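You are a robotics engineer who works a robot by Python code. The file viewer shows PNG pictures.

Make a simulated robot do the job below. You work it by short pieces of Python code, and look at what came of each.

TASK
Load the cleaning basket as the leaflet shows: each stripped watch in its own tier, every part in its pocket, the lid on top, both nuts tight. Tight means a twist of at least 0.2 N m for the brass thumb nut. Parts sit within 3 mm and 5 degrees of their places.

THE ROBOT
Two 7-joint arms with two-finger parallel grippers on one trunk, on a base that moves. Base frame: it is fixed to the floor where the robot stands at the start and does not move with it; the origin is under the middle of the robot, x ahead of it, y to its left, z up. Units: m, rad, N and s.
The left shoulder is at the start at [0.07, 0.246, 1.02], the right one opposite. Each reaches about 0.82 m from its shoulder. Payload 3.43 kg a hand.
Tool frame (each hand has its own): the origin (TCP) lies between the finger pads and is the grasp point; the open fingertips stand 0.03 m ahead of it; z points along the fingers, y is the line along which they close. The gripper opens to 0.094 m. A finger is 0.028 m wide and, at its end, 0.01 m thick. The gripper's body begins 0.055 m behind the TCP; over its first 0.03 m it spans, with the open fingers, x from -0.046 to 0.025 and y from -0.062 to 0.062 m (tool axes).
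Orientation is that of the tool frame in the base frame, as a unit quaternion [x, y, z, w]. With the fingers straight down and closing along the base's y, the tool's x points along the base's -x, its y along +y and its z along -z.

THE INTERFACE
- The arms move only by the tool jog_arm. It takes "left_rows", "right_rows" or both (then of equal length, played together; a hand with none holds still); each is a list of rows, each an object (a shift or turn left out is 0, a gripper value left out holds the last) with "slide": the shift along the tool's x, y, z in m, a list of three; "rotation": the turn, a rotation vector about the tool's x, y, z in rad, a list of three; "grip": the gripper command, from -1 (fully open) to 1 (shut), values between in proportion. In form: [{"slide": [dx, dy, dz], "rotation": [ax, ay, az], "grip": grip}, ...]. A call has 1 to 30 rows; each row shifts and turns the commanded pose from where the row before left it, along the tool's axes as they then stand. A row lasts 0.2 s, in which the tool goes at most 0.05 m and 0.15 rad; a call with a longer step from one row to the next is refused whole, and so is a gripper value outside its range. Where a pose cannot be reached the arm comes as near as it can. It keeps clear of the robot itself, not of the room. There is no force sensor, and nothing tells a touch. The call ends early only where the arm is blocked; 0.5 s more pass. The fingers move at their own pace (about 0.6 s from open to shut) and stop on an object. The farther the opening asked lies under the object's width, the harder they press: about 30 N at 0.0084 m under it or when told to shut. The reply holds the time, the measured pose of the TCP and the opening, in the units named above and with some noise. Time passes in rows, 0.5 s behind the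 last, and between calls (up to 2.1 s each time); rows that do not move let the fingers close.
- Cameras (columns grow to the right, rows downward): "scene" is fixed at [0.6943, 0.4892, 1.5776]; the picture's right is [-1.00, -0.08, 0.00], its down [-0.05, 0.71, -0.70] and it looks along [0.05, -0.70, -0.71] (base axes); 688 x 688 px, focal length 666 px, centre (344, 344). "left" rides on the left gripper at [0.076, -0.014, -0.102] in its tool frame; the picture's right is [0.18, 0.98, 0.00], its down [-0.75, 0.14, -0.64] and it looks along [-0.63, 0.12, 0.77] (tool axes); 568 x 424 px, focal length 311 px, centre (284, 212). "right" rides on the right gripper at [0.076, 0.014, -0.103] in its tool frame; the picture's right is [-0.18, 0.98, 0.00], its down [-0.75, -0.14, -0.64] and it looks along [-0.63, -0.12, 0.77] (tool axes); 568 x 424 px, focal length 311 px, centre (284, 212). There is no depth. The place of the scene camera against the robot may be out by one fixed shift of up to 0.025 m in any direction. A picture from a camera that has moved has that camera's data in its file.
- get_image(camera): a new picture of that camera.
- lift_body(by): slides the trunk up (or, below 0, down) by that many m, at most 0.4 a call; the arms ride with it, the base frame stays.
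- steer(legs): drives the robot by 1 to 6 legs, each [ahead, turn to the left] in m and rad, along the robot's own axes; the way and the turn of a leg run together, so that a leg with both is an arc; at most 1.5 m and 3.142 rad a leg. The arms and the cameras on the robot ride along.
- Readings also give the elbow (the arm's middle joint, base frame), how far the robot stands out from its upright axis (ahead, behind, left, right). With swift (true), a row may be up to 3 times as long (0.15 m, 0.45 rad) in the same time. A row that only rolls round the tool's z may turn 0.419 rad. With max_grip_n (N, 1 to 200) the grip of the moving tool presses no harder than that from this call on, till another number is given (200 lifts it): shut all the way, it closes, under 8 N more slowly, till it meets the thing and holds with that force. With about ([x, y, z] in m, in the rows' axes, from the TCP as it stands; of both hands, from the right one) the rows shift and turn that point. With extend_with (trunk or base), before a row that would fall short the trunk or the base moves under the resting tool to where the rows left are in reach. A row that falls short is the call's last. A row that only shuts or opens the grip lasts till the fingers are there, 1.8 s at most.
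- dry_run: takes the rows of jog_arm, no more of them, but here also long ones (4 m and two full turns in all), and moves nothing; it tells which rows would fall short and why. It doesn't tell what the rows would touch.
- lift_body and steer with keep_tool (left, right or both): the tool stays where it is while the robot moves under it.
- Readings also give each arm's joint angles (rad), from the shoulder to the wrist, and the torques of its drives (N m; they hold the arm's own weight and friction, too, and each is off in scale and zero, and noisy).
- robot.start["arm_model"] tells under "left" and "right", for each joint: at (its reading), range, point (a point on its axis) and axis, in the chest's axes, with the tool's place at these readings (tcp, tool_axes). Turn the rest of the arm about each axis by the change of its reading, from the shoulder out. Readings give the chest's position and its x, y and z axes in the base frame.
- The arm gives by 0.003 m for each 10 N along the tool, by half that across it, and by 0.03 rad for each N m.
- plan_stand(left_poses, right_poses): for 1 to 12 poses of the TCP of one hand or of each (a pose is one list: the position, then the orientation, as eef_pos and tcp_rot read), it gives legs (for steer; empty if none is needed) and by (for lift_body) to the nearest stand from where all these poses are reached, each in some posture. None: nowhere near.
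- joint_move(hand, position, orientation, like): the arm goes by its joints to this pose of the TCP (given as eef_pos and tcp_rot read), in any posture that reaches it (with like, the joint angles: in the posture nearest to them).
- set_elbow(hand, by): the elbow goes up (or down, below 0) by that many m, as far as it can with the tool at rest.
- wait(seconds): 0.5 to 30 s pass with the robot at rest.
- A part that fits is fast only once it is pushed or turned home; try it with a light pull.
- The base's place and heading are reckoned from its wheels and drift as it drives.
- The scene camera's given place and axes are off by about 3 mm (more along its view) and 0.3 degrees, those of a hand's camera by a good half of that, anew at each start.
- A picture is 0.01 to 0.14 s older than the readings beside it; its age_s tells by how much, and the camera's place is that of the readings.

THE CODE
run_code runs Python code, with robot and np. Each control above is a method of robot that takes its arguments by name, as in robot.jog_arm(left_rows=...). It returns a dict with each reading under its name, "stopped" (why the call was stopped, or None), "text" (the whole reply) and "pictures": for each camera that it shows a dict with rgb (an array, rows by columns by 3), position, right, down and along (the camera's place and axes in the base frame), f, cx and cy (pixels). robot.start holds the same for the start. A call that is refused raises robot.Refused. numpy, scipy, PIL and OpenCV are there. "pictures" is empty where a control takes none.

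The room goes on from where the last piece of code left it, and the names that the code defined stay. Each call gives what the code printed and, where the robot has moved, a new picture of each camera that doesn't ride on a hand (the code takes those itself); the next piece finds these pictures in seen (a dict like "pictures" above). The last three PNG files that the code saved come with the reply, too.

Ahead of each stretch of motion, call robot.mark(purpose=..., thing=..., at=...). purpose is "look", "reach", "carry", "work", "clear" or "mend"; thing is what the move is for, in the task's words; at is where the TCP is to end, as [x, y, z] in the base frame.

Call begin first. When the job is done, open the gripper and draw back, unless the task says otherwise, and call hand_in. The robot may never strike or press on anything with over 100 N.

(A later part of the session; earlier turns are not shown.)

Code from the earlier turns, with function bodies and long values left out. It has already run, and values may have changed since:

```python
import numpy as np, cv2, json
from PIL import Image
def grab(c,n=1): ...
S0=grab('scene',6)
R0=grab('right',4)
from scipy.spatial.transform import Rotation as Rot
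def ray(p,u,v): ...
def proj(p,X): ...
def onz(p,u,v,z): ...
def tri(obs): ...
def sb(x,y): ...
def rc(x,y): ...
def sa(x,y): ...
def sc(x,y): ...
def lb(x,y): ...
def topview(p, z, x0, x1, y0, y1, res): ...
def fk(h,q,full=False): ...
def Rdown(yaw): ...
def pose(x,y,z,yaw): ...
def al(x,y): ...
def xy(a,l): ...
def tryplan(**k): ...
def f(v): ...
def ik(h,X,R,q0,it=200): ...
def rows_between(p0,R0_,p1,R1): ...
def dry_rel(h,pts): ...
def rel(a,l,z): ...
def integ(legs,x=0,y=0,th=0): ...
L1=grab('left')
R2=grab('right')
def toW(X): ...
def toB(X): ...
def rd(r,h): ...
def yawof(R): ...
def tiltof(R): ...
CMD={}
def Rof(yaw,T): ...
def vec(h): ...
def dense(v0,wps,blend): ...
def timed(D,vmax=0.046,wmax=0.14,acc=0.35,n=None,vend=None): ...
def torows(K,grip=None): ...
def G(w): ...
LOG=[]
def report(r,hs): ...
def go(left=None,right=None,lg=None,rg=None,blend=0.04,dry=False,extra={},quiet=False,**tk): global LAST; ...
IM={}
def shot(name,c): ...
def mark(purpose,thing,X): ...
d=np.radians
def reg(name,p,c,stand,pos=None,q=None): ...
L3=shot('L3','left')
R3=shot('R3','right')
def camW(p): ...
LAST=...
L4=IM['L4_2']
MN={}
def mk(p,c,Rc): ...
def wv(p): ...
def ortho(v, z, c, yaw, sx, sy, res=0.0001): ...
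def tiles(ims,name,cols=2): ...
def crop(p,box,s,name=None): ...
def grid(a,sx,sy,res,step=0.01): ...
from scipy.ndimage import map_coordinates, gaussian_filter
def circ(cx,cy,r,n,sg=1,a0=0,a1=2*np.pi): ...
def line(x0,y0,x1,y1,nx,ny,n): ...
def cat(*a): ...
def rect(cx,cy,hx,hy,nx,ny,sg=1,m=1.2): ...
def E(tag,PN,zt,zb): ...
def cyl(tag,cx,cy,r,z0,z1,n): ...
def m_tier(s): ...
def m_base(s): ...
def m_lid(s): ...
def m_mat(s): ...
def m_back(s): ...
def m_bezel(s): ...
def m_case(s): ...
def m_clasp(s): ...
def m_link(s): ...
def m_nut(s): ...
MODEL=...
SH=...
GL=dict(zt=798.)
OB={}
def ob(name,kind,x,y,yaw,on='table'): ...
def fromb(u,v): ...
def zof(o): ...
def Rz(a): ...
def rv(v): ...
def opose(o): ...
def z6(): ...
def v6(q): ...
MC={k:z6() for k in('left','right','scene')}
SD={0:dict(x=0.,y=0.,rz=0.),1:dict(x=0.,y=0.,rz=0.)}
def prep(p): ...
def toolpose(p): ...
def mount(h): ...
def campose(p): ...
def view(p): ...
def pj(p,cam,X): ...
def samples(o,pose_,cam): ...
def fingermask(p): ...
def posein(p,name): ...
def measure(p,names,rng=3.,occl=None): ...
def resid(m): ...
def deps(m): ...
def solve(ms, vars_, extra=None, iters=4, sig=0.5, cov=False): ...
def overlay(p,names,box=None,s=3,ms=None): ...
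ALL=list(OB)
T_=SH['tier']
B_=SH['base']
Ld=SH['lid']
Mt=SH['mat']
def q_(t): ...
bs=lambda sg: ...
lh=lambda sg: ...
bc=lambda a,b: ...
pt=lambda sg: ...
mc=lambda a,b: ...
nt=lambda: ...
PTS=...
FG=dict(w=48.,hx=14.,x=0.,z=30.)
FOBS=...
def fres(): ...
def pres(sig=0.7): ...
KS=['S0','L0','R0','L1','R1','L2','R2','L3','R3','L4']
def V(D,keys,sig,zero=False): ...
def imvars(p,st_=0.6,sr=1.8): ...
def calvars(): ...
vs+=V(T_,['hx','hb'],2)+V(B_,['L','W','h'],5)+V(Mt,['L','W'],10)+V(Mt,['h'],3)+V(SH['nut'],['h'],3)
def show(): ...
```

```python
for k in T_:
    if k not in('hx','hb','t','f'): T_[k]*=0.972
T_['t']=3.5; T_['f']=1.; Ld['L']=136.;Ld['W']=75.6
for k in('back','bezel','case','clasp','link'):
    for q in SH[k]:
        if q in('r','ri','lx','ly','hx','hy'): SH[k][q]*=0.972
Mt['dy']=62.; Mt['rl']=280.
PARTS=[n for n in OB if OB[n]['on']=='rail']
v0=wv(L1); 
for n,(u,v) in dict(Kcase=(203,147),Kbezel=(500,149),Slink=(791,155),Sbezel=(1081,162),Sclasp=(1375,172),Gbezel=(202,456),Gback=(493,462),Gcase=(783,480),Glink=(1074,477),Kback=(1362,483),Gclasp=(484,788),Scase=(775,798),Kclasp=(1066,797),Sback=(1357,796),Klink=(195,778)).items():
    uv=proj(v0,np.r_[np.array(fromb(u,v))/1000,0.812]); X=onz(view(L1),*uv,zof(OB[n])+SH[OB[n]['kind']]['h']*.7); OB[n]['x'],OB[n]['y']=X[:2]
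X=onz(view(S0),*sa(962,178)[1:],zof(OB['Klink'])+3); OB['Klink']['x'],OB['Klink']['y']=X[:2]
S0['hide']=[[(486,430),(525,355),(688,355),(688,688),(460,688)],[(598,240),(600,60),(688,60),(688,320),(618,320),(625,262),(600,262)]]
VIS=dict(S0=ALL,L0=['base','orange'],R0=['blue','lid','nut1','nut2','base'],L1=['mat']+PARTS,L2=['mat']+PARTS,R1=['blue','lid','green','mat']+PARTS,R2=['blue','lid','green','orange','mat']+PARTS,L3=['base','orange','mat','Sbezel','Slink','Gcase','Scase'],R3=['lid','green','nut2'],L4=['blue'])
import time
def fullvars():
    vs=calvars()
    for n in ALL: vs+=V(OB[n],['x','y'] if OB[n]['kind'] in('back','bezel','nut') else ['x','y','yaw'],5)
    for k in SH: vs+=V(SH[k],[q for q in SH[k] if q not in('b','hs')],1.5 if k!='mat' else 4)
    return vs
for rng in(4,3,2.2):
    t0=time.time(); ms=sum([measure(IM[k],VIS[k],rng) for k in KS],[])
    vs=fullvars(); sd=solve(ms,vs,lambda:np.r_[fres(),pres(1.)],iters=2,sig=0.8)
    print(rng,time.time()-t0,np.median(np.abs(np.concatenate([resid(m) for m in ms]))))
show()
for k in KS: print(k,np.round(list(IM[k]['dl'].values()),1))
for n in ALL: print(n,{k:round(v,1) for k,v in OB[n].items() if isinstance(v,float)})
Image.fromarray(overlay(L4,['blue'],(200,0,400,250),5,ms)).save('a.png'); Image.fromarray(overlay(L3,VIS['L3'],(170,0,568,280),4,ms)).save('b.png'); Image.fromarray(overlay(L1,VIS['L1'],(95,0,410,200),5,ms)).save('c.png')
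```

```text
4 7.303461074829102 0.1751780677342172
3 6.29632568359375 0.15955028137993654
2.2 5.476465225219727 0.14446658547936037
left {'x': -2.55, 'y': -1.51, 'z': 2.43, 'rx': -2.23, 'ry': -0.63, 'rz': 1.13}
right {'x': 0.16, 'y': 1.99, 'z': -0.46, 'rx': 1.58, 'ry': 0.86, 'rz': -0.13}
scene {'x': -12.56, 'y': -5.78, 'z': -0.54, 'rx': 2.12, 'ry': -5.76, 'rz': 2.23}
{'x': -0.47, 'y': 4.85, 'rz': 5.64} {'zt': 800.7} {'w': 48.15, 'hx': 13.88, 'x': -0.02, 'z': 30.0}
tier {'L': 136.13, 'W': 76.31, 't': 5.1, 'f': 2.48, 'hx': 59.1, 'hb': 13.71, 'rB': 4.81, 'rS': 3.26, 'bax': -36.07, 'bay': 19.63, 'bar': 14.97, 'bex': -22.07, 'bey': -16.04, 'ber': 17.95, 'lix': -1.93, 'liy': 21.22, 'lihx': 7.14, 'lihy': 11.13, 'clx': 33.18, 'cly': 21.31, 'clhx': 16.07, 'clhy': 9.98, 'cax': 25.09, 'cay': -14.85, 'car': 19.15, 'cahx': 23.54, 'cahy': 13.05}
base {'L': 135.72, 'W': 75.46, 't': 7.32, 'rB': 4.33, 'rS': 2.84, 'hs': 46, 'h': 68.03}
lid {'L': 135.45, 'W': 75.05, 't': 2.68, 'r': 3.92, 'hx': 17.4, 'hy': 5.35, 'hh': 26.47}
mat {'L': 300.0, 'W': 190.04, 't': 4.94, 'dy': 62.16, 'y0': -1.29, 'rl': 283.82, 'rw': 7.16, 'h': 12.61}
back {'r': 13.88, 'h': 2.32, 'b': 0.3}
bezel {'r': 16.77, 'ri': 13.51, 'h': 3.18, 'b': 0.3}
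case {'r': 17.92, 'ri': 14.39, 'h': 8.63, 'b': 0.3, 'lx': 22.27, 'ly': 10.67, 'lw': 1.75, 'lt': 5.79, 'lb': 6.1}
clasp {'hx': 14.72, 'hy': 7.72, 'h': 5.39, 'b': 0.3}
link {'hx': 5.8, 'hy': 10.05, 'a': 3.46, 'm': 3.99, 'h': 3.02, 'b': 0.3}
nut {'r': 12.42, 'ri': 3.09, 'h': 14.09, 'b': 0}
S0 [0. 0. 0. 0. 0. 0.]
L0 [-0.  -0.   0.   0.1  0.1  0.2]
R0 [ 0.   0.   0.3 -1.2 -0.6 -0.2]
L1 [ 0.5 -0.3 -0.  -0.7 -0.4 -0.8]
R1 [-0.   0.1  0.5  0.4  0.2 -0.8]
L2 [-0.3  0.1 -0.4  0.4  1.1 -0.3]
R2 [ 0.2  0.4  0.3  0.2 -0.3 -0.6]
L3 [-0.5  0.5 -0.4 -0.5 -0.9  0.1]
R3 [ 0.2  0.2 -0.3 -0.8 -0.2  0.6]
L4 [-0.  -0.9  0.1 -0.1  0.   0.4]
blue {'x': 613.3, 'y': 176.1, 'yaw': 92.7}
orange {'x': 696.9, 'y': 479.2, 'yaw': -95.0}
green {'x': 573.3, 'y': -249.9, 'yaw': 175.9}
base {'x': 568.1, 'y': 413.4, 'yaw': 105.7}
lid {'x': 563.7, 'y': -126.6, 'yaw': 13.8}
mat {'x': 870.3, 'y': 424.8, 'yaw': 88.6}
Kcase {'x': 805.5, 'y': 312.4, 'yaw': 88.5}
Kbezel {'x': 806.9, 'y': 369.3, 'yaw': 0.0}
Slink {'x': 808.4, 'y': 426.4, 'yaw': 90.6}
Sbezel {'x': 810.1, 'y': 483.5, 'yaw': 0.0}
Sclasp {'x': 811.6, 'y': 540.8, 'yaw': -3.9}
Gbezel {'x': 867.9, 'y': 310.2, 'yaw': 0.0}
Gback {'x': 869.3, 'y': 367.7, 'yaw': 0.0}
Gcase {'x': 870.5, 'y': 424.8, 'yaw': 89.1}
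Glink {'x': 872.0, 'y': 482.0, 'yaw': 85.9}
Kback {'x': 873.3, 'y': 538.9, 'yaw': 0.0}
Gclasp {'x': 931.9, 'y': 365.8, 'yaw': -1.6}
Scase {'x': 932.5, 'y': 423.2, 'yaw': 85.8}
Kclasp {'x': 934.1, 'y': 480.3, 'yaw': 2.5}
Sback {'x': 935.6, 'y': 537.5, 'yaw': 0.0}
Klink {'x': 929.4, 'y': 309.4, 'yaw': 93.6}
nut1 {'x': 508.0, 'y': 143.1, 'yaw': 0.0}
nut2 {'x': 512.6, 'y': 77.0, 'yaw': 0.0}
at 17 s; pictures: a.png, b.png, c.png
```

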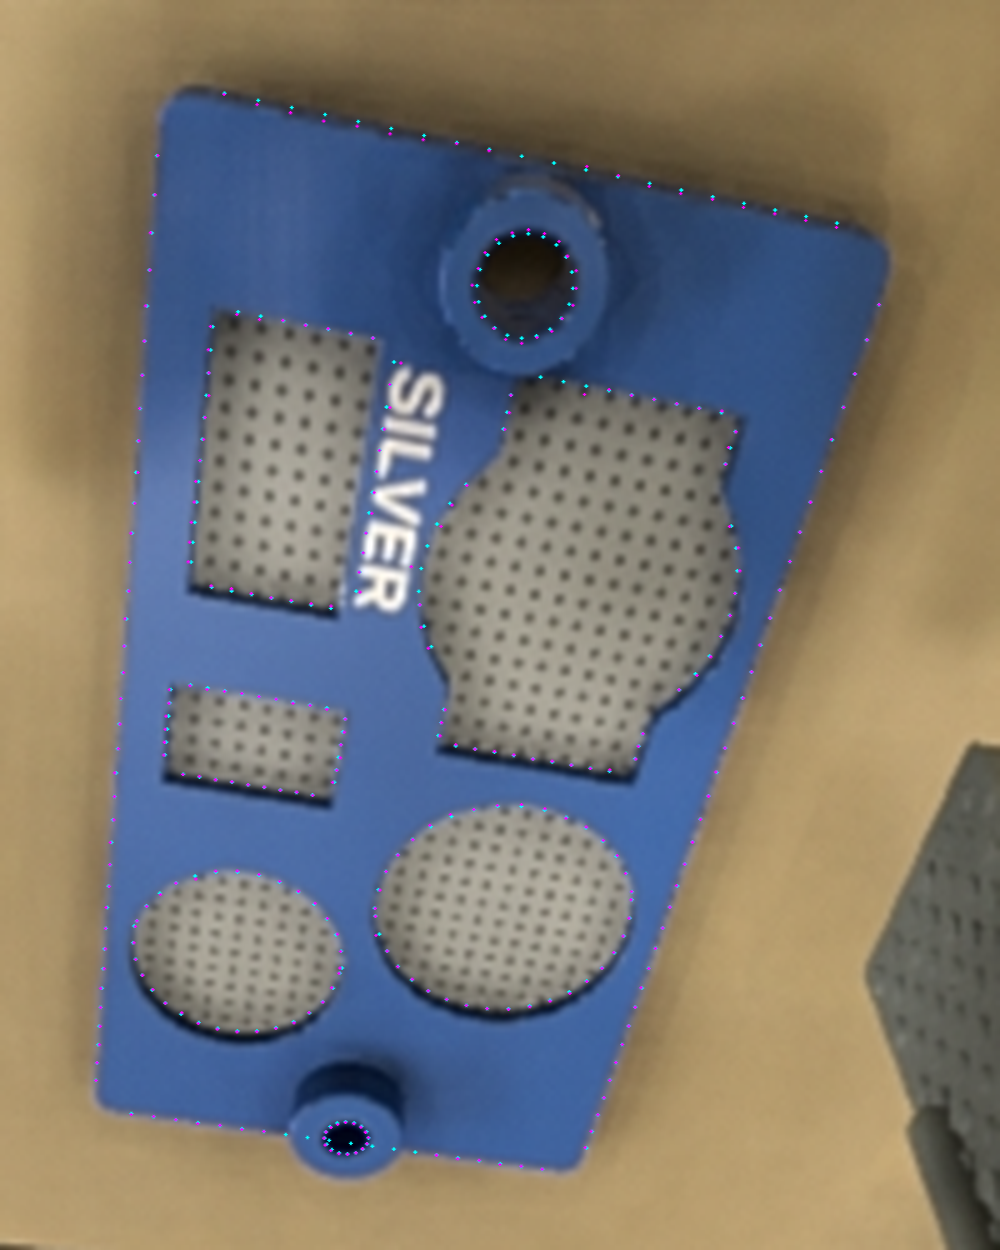

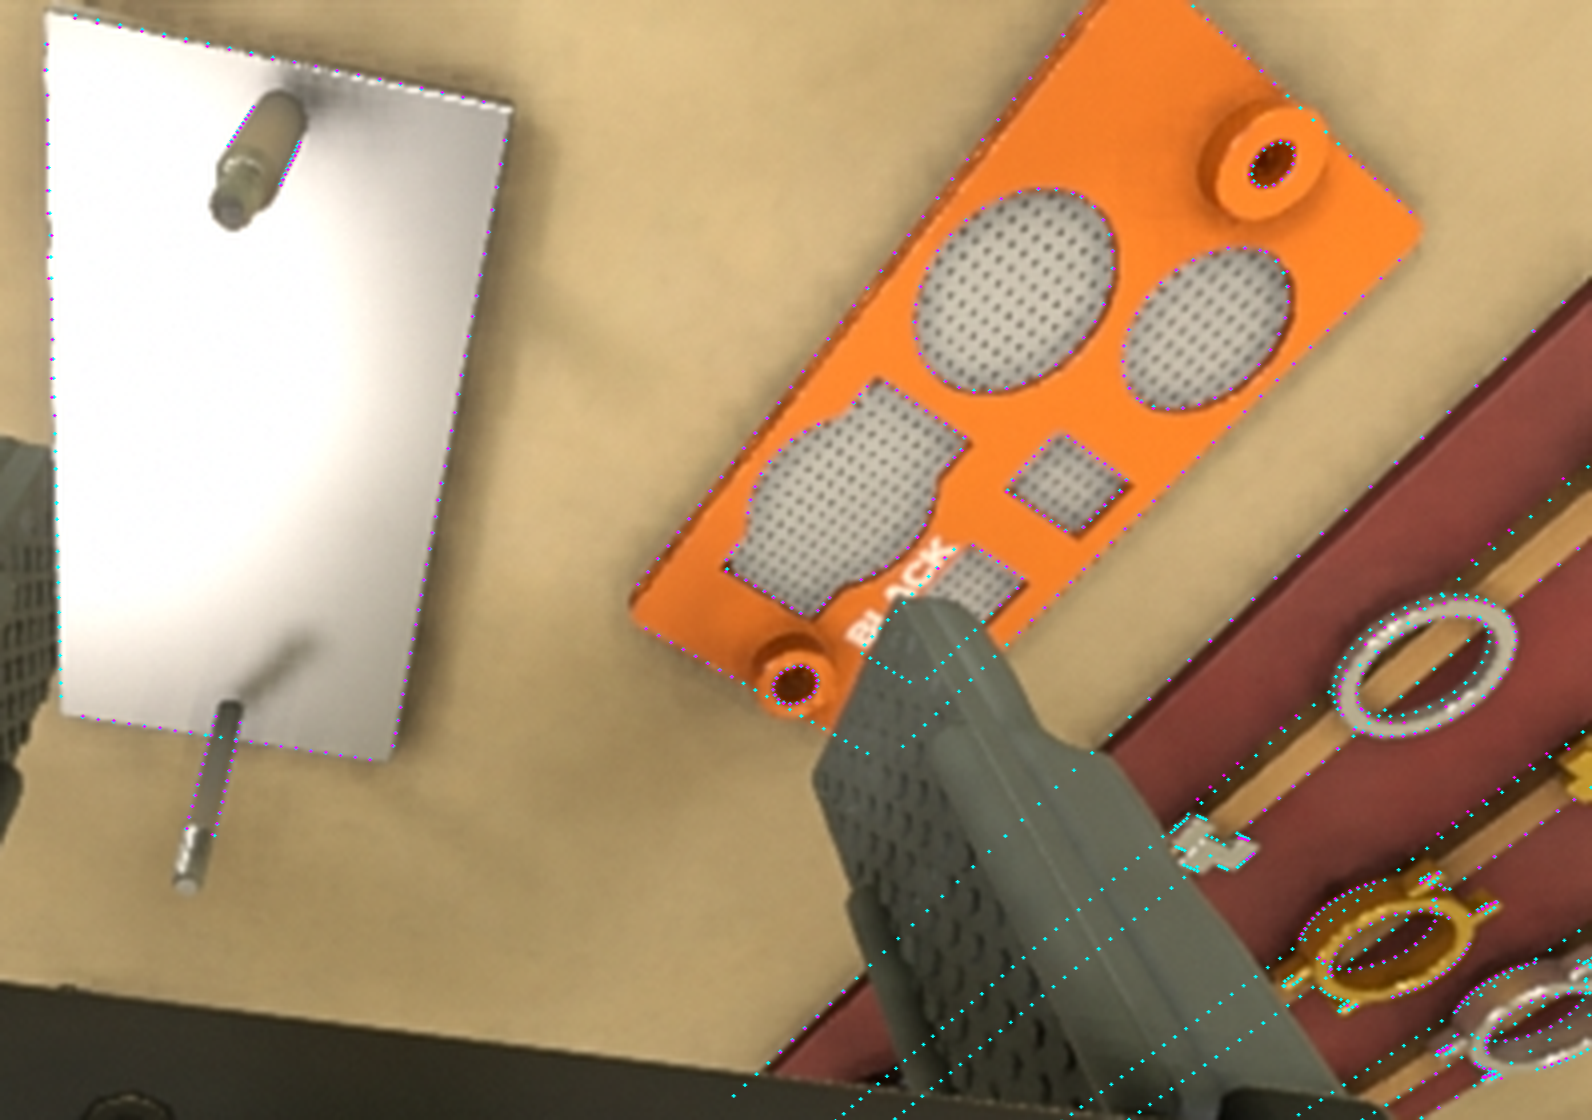

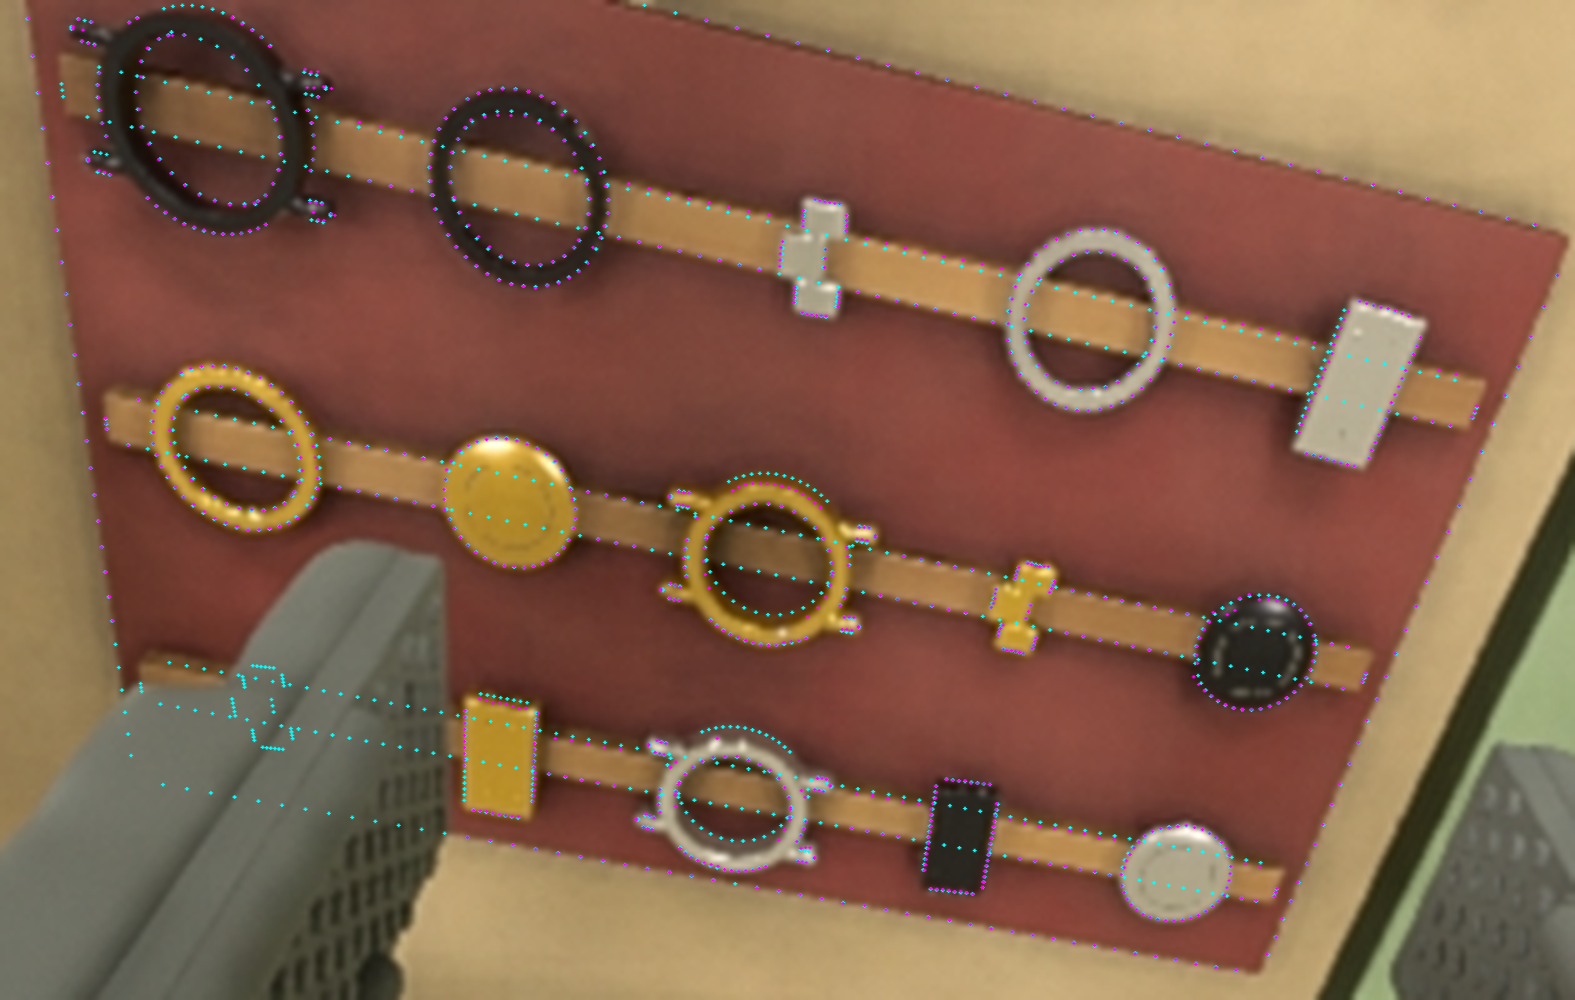

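```python
# the label sits beside one edge of the clasp pocket: measure that edge by hand and leave it out of later fits
def m_tier(s):
    t,f=s['t'],s['f']; cx,cy,hx,hy=s['cax'],s['cay'],s['cahx'],s['cahy']
    cl=rect(s['clx'],s['cly'],s['clhx'],s['clhy'],12,7,-1,1.5); k=np.r_[0:12,24:38]; cl=(cl[0][k],cl[1][k])
    es=[E('out',rect(0,0,s['L']/2,s['W']/2,36,20,1,4),t,0),
        E('back',circ(s['bax'],s['bay'],s['bar'],32,-1),t,f),E('bezel',circ(s['bex'],s['bey'],s['ber'],36,-1),t,f),
        E('link',rect(s['lix'],s['liy'],s['lihx'],s['lihy'],6,9,-1,1.5),t,f),E('clasp',cl,t,f),
        E('case',cat(circ(cx,cy,s['car'],9,-1,d(52),d(128)),circ(cx,cy,s['car'],9,-1,d(232),d(308)),line(cx+hx,cy-hy+1.5,cx+hx,cy+hy-1.5,-1,0,9),line(cx-hx,cy-hy+1.5,cx-hx,cy+hy-1.5,1,0,9),
              *[line(cx+a*16.5,cy+b*hy,cx+a*(hx-1.5),cy+b*hy,0,-b,3) for a in(-1,1) for b in(-1,1)]),t,f),
        E('hb',circ(s['hx'],0,s['rB'],20,-1),s['hb'],s['hb']),E('hs',circ(-s['hx'],0,s['rS'],16,-1),s['hb'],s['hb'])]
    oc=[('hb',circ(s['hx'],0,9,12)[0],t,s['hb']),('hs',circ(-s['hx'],0,9,12)[0],t,s['hb'])]
    return es,oc
def m_mat(s):
    es=[E('out',rect(0,0,s['L']/2,s['W']/2,50,30,1,4),s['t'],0)]
    for k in(-1,0,1): es.append(E(f'rail{k}',rect(0,k*s['dy']+s['y0'],s['rl']/2,s['rw']/2,70,3,1,2),s['h'],s['h']))
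    return es,[]
MODEL.update(tier=m_tier,mat=m_mat)
t,R=opose(OB['blue']); print([R.T@(onz(view(L4),200+u/5,v/5,t[2]+T_['t'])-t) for u,v in((381,345),(358,470),(338,595),(212,315),(192,585))])
T_['cly']=22.15;T_['clhy']=9.1; Mt['rw']=9.5; Mt['y0']=0.
for rng in(2.5,2.2):
    ms=sum([measure(IM[k],VIS[k],rng) for k in KS],[])
    vs=[v for v in fullvars() if not(v[0] is T_ and v[1]=='clhy')]; sd=solve(ms,vs,lambda:np.r_[fres(),pres(1.)],iters=2,sig=0.8)
show()
def tool(p):
    t,R=toolpose(p); return t,np.degrees(yawof(R)),tiltof(R)
def wrap(a): return (a+180)%360-180
def locate(p,names,occl=None,rngs=(5,3,2.2),free=[],st_=1.0,sr=2.,quiet=False):
    prep(p)
    for rng in rngs:
        ms=measure(p,names,rng,occl); vs=imvars(p,st_,sr)+free; sd=solve(ms,vs,iters=2,sig=0.8)
    p['ms']=ms; t,yw,tl=tool(p); c=p['cmd']
    p['off']=np.r_[t/1000-c[:3],d(wrap(yw-np.degrees(c[3])))]
    if not quiet:
        print('tool',t.round(2),round(yw,2),tl.round(2),'true-cmd',(p['off'][:3]*1000).round(2),round(np.degrees(p['off'][3]),2),'dl',np.round(list(p['dl'].values()),1),'sd',sd.round(2))
        print('  ',{m['n']:(len(m['idx']),round(float(np.median(np.abs(resid(m)))),2)) for m in ms})
    return ms
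def W4(x,y,z,yaw,off=np.zeros(4)): return list(np.array([x/1000,y/1000,z/1000,d(yaw)])-off)
def snap(name,h,settle=True):
    global LAST
    if settle: LAST=robot.wait(seconds=0.5)
    p=shot(name,h); prep(p); return p
locate(L4,['blue'])
for k in KS[1:]:
    p=IM[k]; t,R=toolpose(p) if p['stand']==1 else (p['t0'][0]+v6(p['dl'])[0],0); print(k,'eef-true',(p['tp']*1000-t).round(1),'cam-true',(p['tc'][0]-t).round(1))
b=OB['blue']; off=L4['off']
go(left=[W4(b['x'],b['y'],850,b['yaw']-180,off),W4(b['x'],b['y'],833.5,b['yaw']-180,off)],vend=0.15)
L5=snap('L5','left'); locate(L5,['blue'])
Image.fromarray(overlay(L5,['blue'],(100,0,480,280),4,L5['ms'])).save('a.png')
```

```text
[array([48.7276, 13.0877,  5.0971]), array([35.1081, 13.4462,  5.0971]), array([20.0833, 13.4914,  5.0971]), array([48.4232, 31.2851,  5.0971]), array([18.1494, 30.7411,  5.0971])]
left {'x': -2.68, 'y': -1.44, 'z': 2.52, 'rx': -1.92, 'ry': -0.22, 'rz': 1.29}
right {'x': 0.01, 'y': 1.99, 'z': -0.33, 'rx': 1.63, 'ry': 1.26, 'rz': -0.01}
scene {'x': -11.56, 'y': -6.03, 'z': 0.06, 'rx': 2.48, 'ry': -4.51, 'rz': 2.15}
{'x': -0.27, 'y': 4.91, 'rz': 5.36} {'zt': 800.59} {'w': 48.1, 'hx': 13.87, 'x': -0.02, 'z': 30.0}
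tier {'L': 136.11, 'W': 76.31, 't': 5.08, 'f': 2.44, 'hx': 59.08, 'hb': 13.72, 'rB': 4.81, 'rS': 3.26, 'bax': -36.07, 'bay': 19.63, 'bar': 14.97, 'bex': -22.07, 'bey': -16.04, 'ber': 17.95, 'lix': -1.94, 'liy': 21.22, 'lihx': 7.14, 'lihy': 11.12, 'clx': 33.15, 'cly': 22.19, 'clhx': 16.08, 'clhy': 9.1, 'cax': 25.09, 'cay': -14.86, 'car': 19.13, 'cahx': 23.54, 'cahy': 13.04}
base {'L': 135.59, 'W': 75.43, 't': 7.5, 'rB': 4.31, 'rS': 2.83, 'hs': 46, 'h': 68.37}
lid {'L': 135.43, 'W': 75.05, 't': 2.71, 'r': 3.91, 'hx': 17.41, 'hy': 5.34, 'hh': 26.53}
mat {'L': 300.89, 'W': 190.83, 't': 3.6, 'dy': 62.03, 'y0': 0.58, 'rl': 284.23, 'rw': 10.19, 'h': 12.34}
back {'r': 13.87, 'h': 2.4, 'b': 0.3}
bezel {'r': 16.75, 'ri': 13.52, 'h': 3.36, 'b': 0.3}
case {'r': 17.89, 'ri': 14.41, 'h': 8.76, 'b': 0.3, 'lx': 22.26, 'ly': 10.66, 'lw': 1.67, 'lt': 6.2, 'lb': 6.1}
clasp {'hx': 14.71, 'hy': 7.71, 'h': 5.43, 'b': 0.3}
link {'hx': 5.8, 'hy': 10.02, 'a': 3.47, 'm': 3.99, 'h': 3.14, 'b': 0.3}
nut {'r': 12.43, 'ri': 3.08, 'h': 14.21, 'b': 0}
tool [609.89 199.56 883.44] -87.33 [-0.22 -0.03] true-cmd [-3.11  1.56 -1.56] -0.33 dl [-0.1 -0.8  0.2 -0.2  0.   0.5] sd [0.16 0.15 0.21 1.64 1.83 1.03]
   {'blue': (306, 0.16)}
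L0 eef-true [-0.3 -0.3 -0.6] cam-true [0.3 0.4 0.6]
R0 eef-true [ 0.4  0.5 -0.2] cam-true [-0.4 -0.6 -0.3]
L1 eef-true [-0.4 -0.3  0.1] cam-true [-0.5  1.   0.1]
R1 eef-true [ 0.3  0.1 -0.6] cam-true [-0.2 -0.2 -0.3]
L2 eef-true [-0.1  0.   0.2] cam-true [ 0.8 -0.3  0.5]
R2 eef-true [-0.1  0.7 -0.1] cam-true [-0.4 -1.5 -0.4]
L3 eef-true [ 0.6 -1.2  0.3] cam-true [0.3 0.2 0.5]
R3 eef-true [ 0.2  0.2 -0.1] cam-true [-0.5 -0.5  0.6]
L4 eef-true [ 0.5  0.1 -0.4] cam-true [-0.3  1.6  0. ]
5 rows
left t=18.1 pos [0.618  0.1749 0.833 ] err(mm) [ 1.5  0.5 -2.1] roterr(deg) [-0.    0.26 -0.41] w 0.0942 q [ 2.08 -0.28  0.7   1.7  -0.69 -0.73  0.04] chest z 1.1693
tool [616.42 174.64 833.94] -87.29 [-0.17 -0.03] true-cmd [-0.    0.19 -1.12] -0.36 dl [-0.7 -0.7 -0.2  0.1 -0.   0.2] sd [0.08 0.08 0.12 1.5  1.77 0.91]
   {'blue': (269, 0.19)}
at 19 s; pictures: scene, a.png
```

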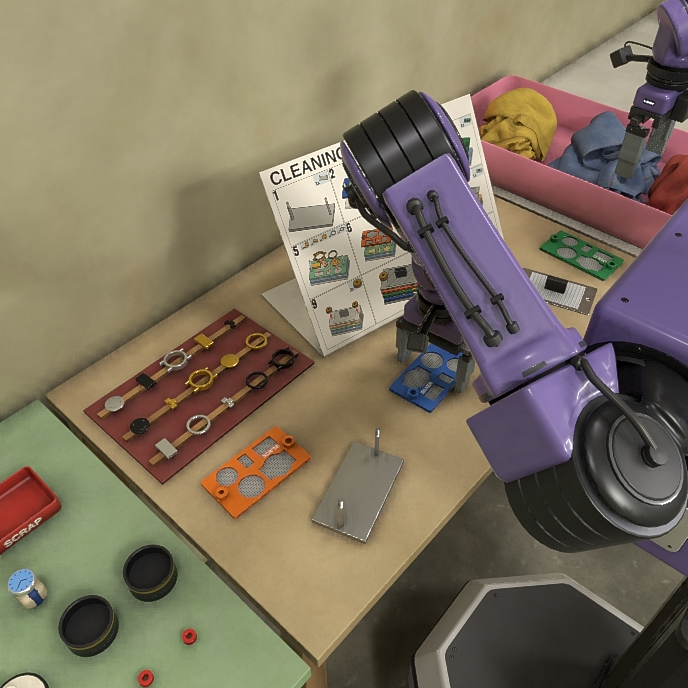

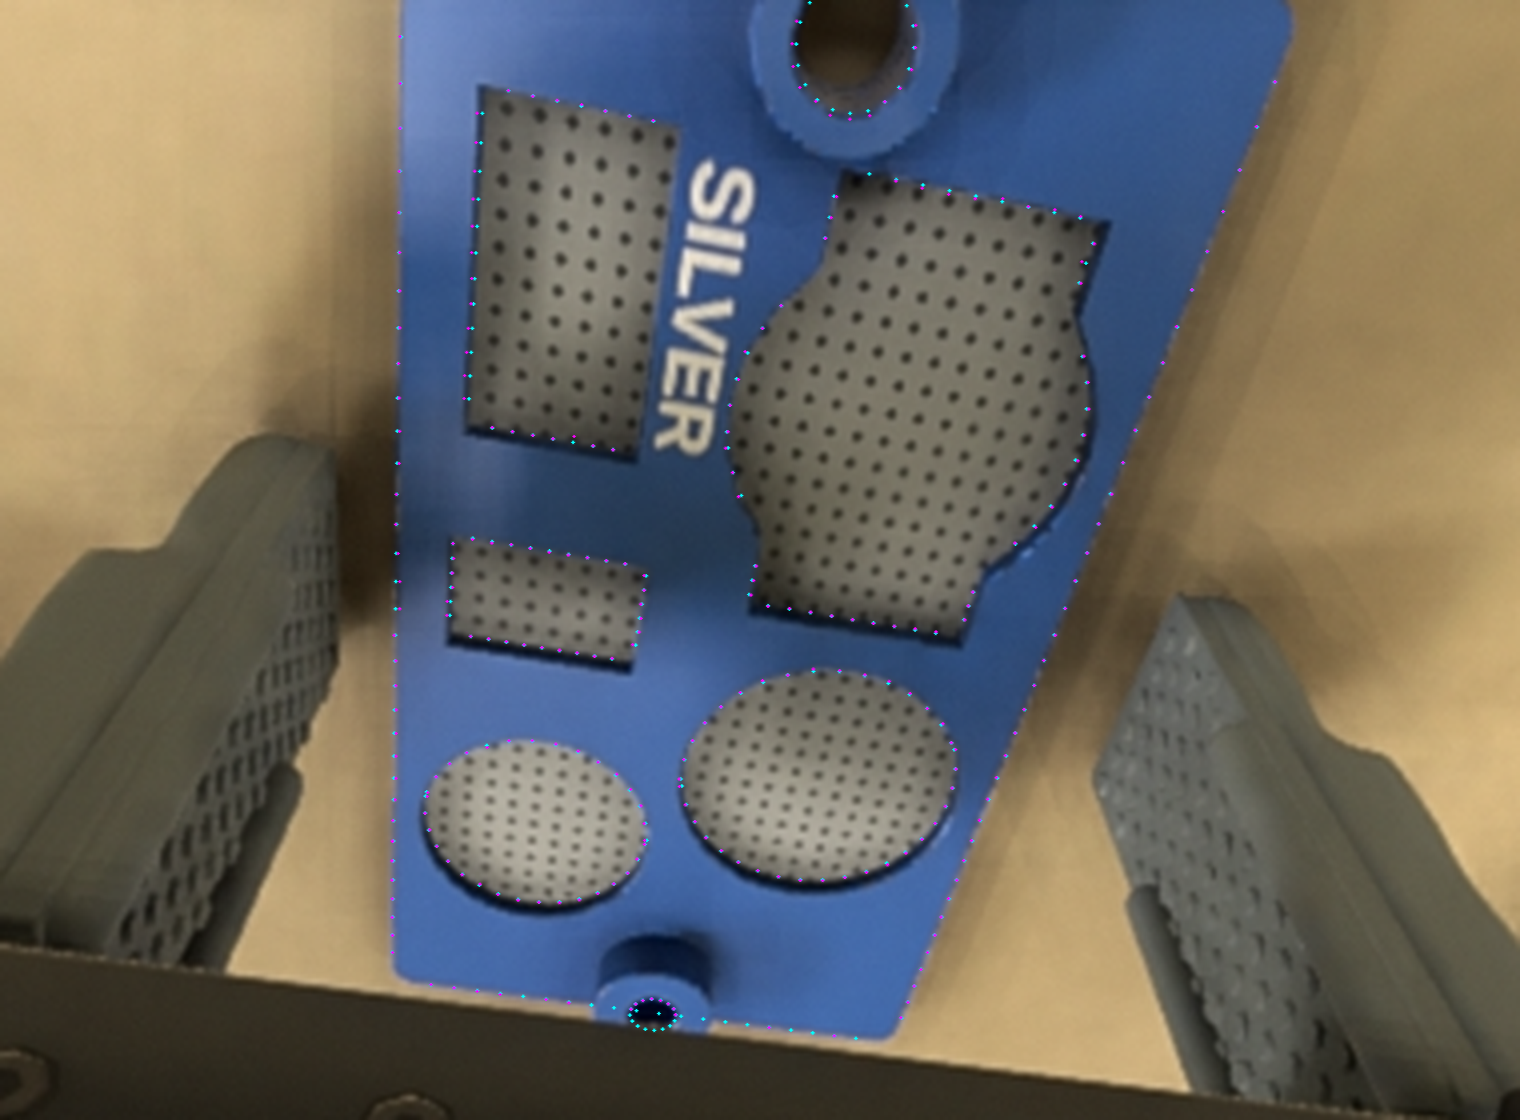

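```python
def hold(h,n,g=None,extra={}):
    global LAST
    row={'slide':[0,0,0]} if g is None else {'grip':float(g)}
    r=robot.jog_arm(**{h+'_rows':[dict(row) for i in range(n)]},**extra); LAST=r; LOG.append((r,{k:vec(k) for k in CMD})); report(r,[h]); return r
off=L5['off']
go(left=[W4(b['x'],b['y'],832.2,b['yaw']-180,off)],lg=G(0.086),acc=0.05)
L6=snap('L6','left',False); locate(L6,['blue'])
hold('left',1,1.,dict(max_grip_n=20))
L7=snap('L7','left',False); locate(L7,['blue'])
Image.fromarray(overlay(L7,['blue'],(100,0,480,280),4,L7['ms'])).save('a.png')
```

```text
3 rows
left t=19.9 pos [0.6125 0.1764 0.8327] err(mm) [-0.9  0.6 -0.6] roterr(deg) [-0.16  0.2   0.18] w 0.086 q [ 2.06 -0.25  0.72  1.71 -0.77 -0.75  0.11] chest z 1.172
tool [612.56 175.95 833.29] -86.78 [-0.13 -0.1 ] true-cmd [-0.76  0.12 -0.03] 0.13 dl [ 0.  -0.5  0.2  0.6 -0.3 -0.9] sd [0.08 0.09 0.13 1.6  1.78 0.93]
   {'blue': (263, 0.2)}
left t=20.8 pos [0.6137 0.1746 0.8325] err(mm) [ 0.4 -1.2 -0.8] roterr(deg) [-0.    0.26  0.18] w 0.0756 q [ 2.06 -0.25  0.72  1.71 -0.76 -0.75  0.11] chest z 1.172
tool [613.53 175.67 833.37] -86.82 [-0.18  0.03] true-cmd [ 0.22 -0.17  0.05] 0.09 dl [-0.4  0.1 -0.1  0.2 -0.3 -2.1] sd [0.08 0.09 0.13 1.6  1.79 0.96]
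   {'blue': (243, 0.2)}
at 21 s; pictures: scene, a.png
```

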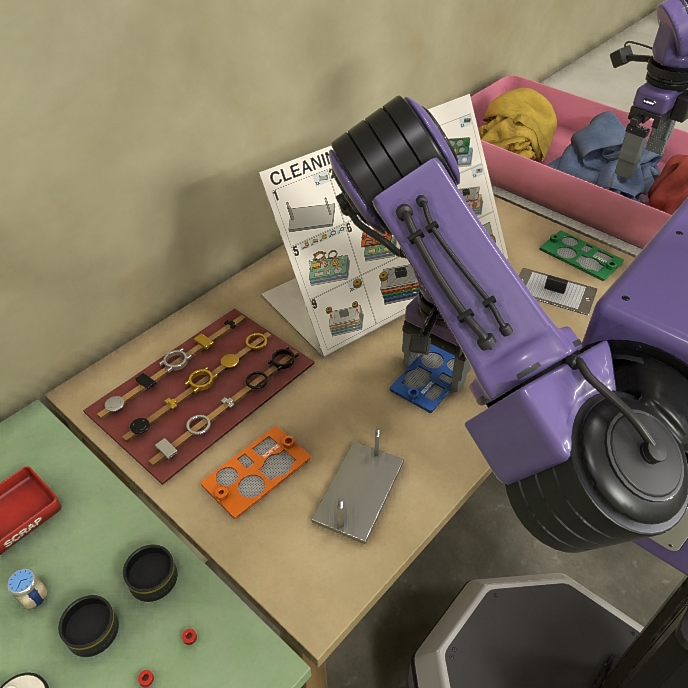

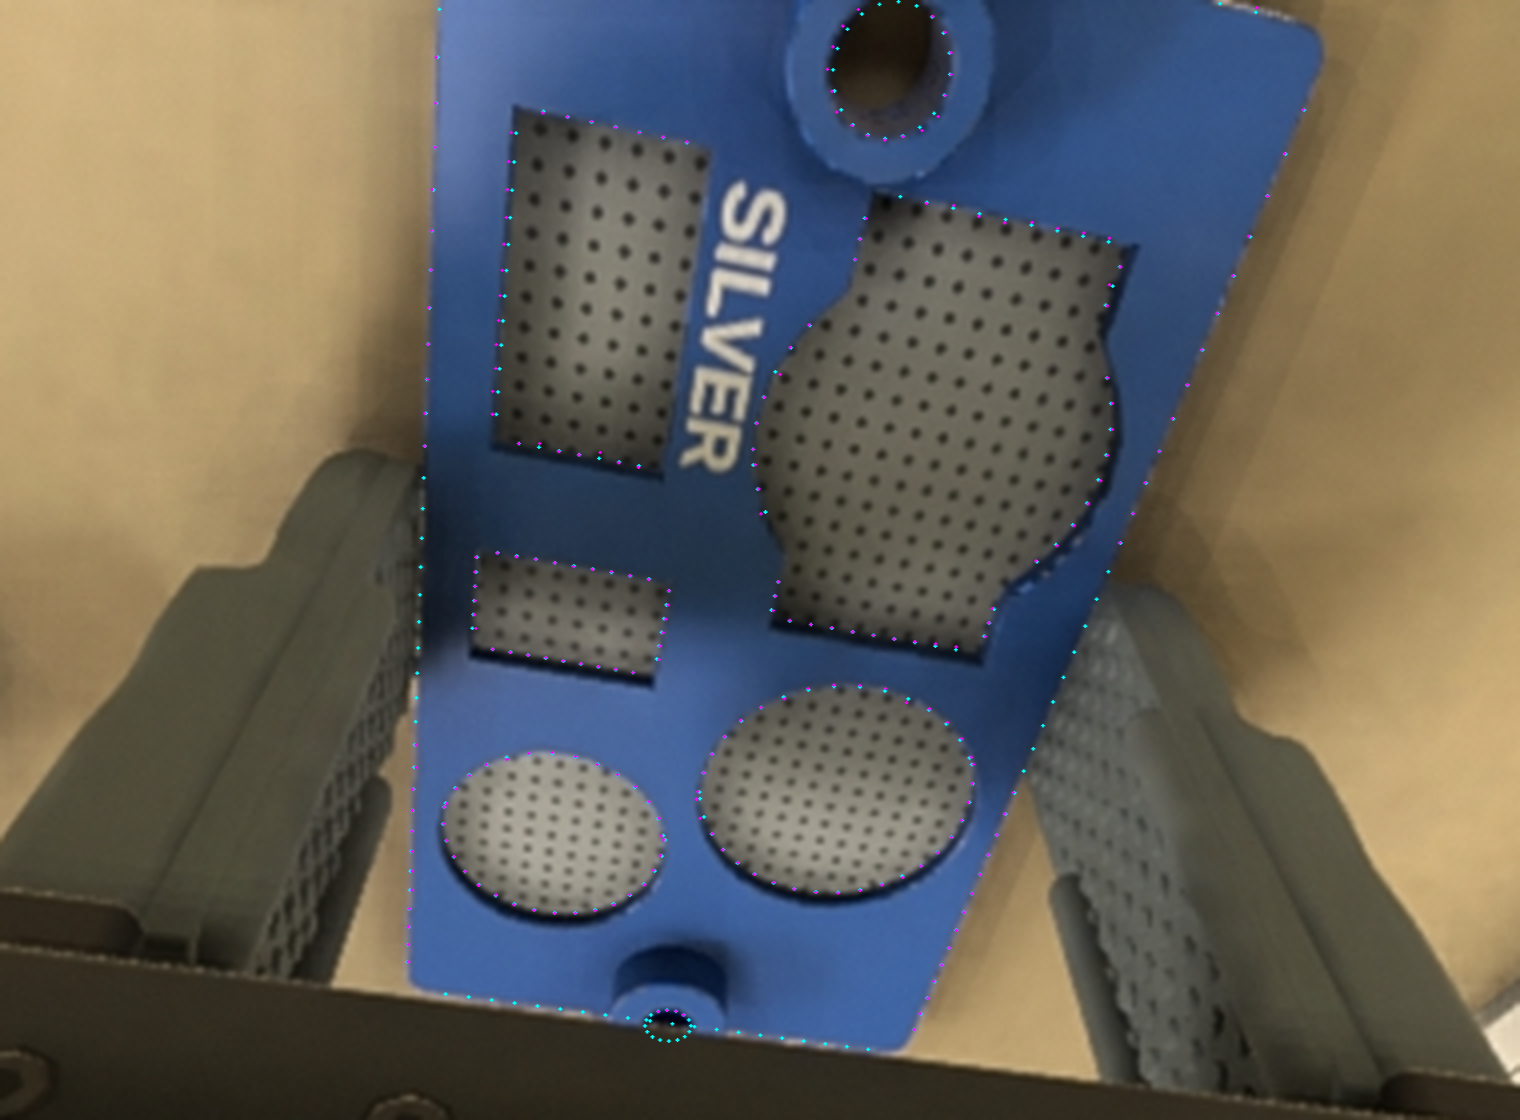

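```python
def sideview(p,x=14.,y0=-65,y1=65,z0=-5,z1=36,res=0.08):
    ys=np.arange(y0,y1,res); zs=np.arange(z0,z1,res); Y,Z=np.meshgrid(ys,zs)
    uv=pj(p,mount(p['cam']),np.stack([np.full_like(Y,x),Y,Z],-1)).astype(np.float32)-.5
    return cv2.remap(p['rgb'],uv[...,0],uv[...,1],cv2.INTER_CUBIC),ys,zs
def outer(p,sg,zz=(19,26)):
    a,ys,zs=sideview(p); g=a[(zs>zz[0])&(zs<zz[1])].astype(float)[...,0]; w=p['w']*500
    k=np.where((sg*ys>w+6)&(sg*ys<w+14))[0]; gr=np.abs(gaussian_filter(g,(3,2),order=(0,1)))[:,k]
    return ys[k][gr.argmax(1)].mean()
for p in (L4,L5,L6,L7): print(p['w'],outer(p,-1),outer(p,1),outer(p,1)-outer(p,-1)-p['w']*1000)
tiles([sideview(p)[0] for p in (L4,L5,L7)],'a.png',1)
```

```text
0.0942 -57.41363636363653 57.07363636363377 20.28727272727029
0.0942 -57.44727272727288 57.399090909088294 20.646363636361173
0.086 -53.487272727272966 53.38181818181567 20.86909090908864
0.0756 -48.446363636364 48.46454545454303 21.310909090907032
at 21 s; pictures: a.png
```

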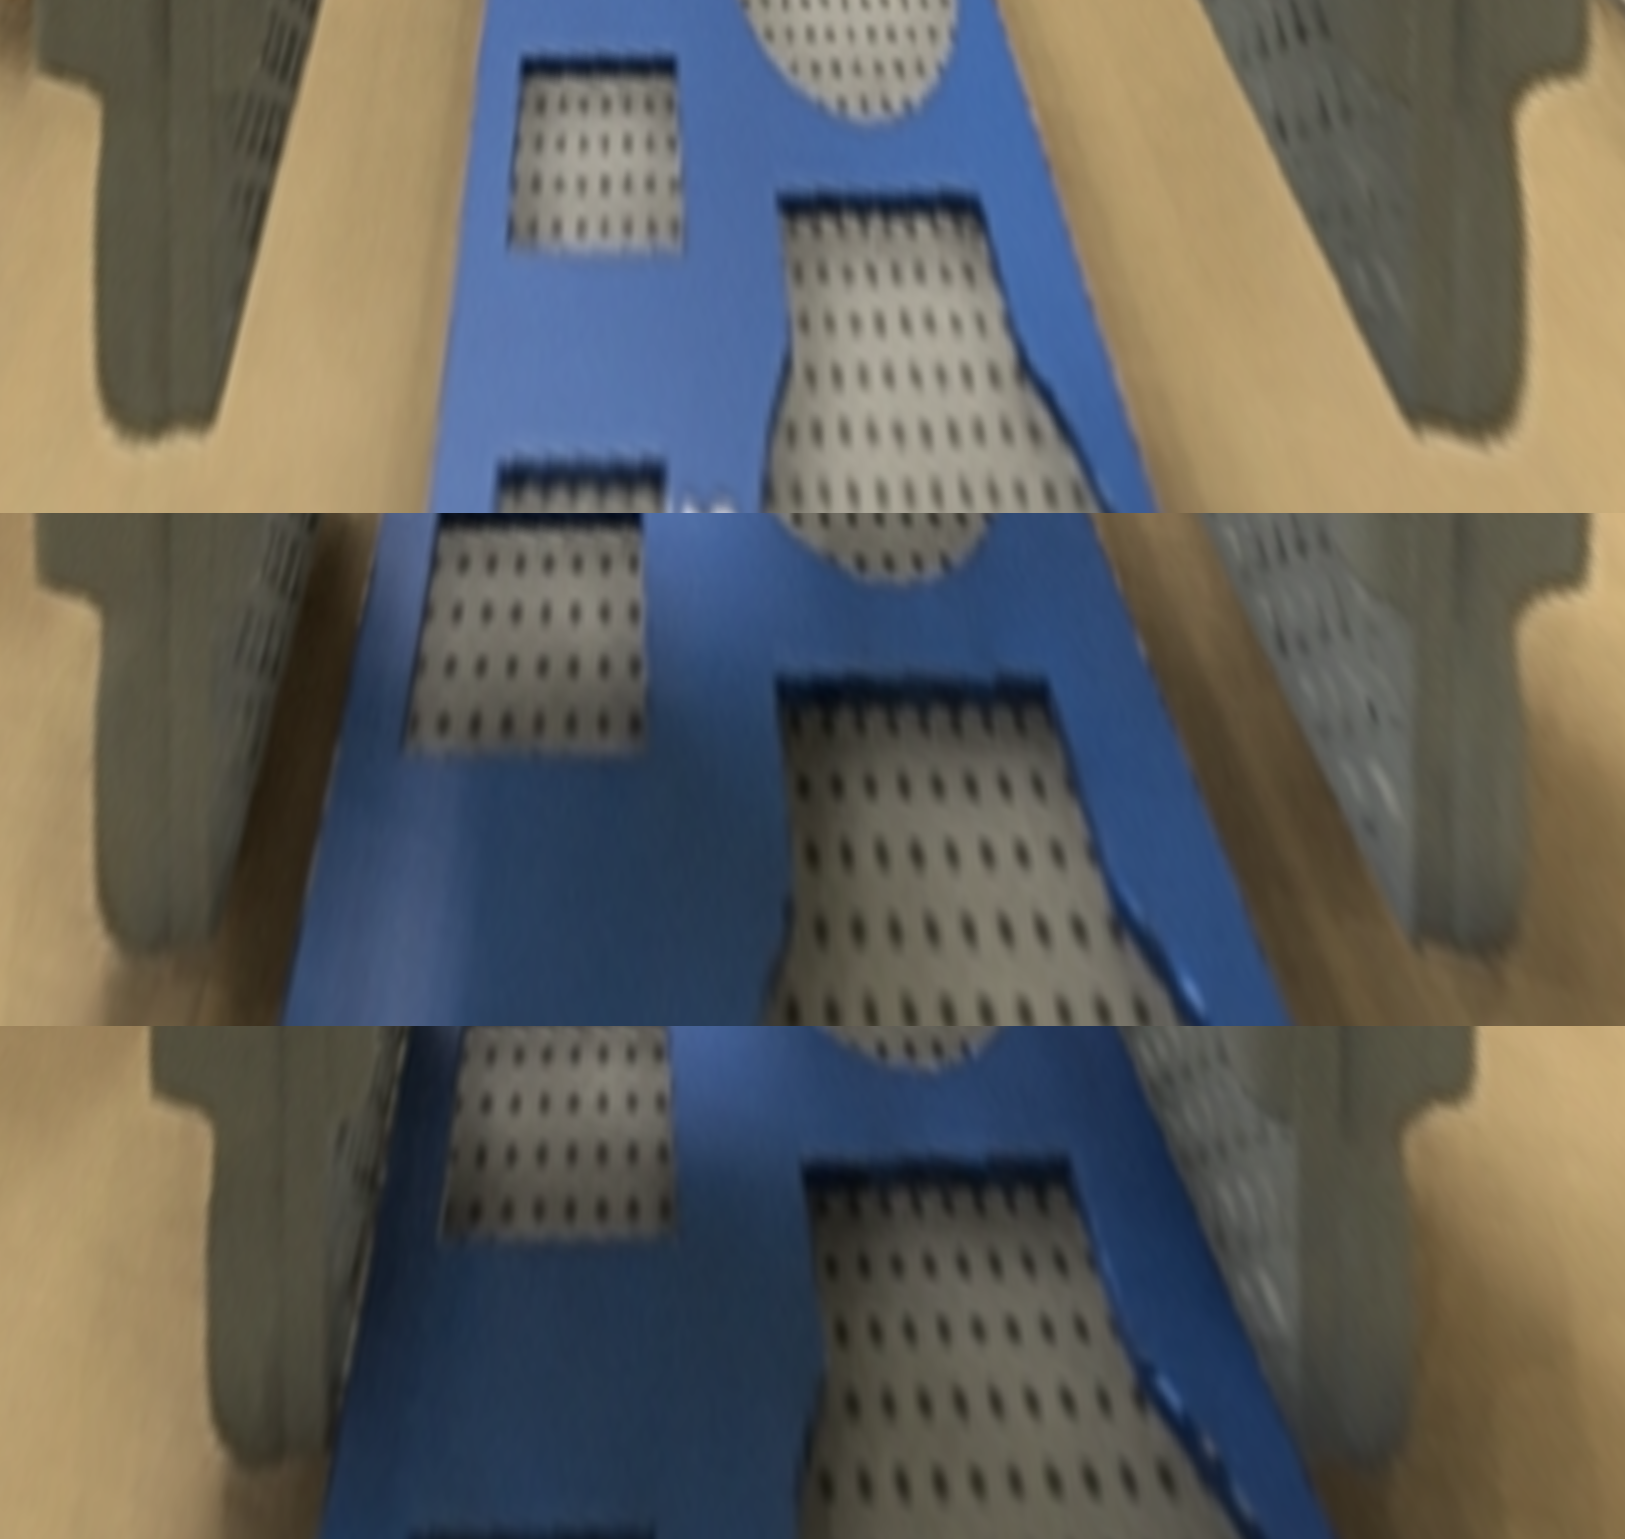

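```python
def inhand(p,name):
    t,R=toolpose(p); to,Ro=opose(OB[name]); M=np.diag([1.,-1,-1])@R.T@Ro; q=R.T@(to-t)
    return dict(x=q[0],y=q[1],z=q[2],yaw=float(np.degrees(np.arctan2(M[1,0],M[0,0]))),rx=0.,ry=0.)
HB=inhand(L7,'blue'); print(HB)
bz=OB['base']; mark('carry','blue tier',[0.568,0.413,0.841])
c=vec('left')
go(left=[[c[0],c[1],0.918],W4(bz['x'],bz['y'],918,bz['yaw']-180),W4(bz['x'],bz['y'],907,bz['yaw']-180)],blend=[0.05,0.02],vend=0.12,vmax=0.04)
L8=snap('L8','left'); L8['held']={'blue':dict(HB)}; q=L8['held']['blue']
locate(L8,['blue','orange'],free=V(q,'xyz',1.5)+V(q,['yaw'],1)+V(q,['rx','ry'],15)); print(q)
Image.fromarray(overlay(L8,['blue','orange'],(100,0,568,280),3.4,L8['ms'])).save('a.png')
S=grab('scene'); crop(S,(280,380,440,560),7,'b.png')
```

```text
{'x': np.float64(0.3431928495149848), 'y': np.float64(-0.098002451935698), 'z': np.float64(32.77819723289063), 'yaw': -0.4470930747265592, 'rx': 0.0, 'ry': 0.0}
14 rows
left t=24.0 pos [0.5695 0.4142 0.9083] err(mm) [1.5 0.7 1.3] roterr(deg) [-0.11  0.04 -0.15] w 0.0756 q [ 2.56  0.35  0.32  2.42 -1.   -0.58  0.05] chest z 1.171
tool [568.32 414.52 907.24] -74.49 [-0.02 -0.06] true-cmd [0.27 1.1  0.24] -0.22 dl [-0.7  0.  -1.3  0.1  0.9 -0.7] sd [0.25 0.3  0.42 1.67 1.68 1.39 0.09 0.05 0.14 0.06 3.83 2.62]
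   {'blue': (241, 0.2), 'orange': (225, 0.17)}
{'x': 0.33271959021980463, 'y': -0.05728974005416001, 'z': 32.91403562344307, 'yaw': -0.406806015462786, 'rx': -0.7156227099028784, 'ry': -1.2473401125001227}
at 25 s; pictures: scene, a.png, b.png
```

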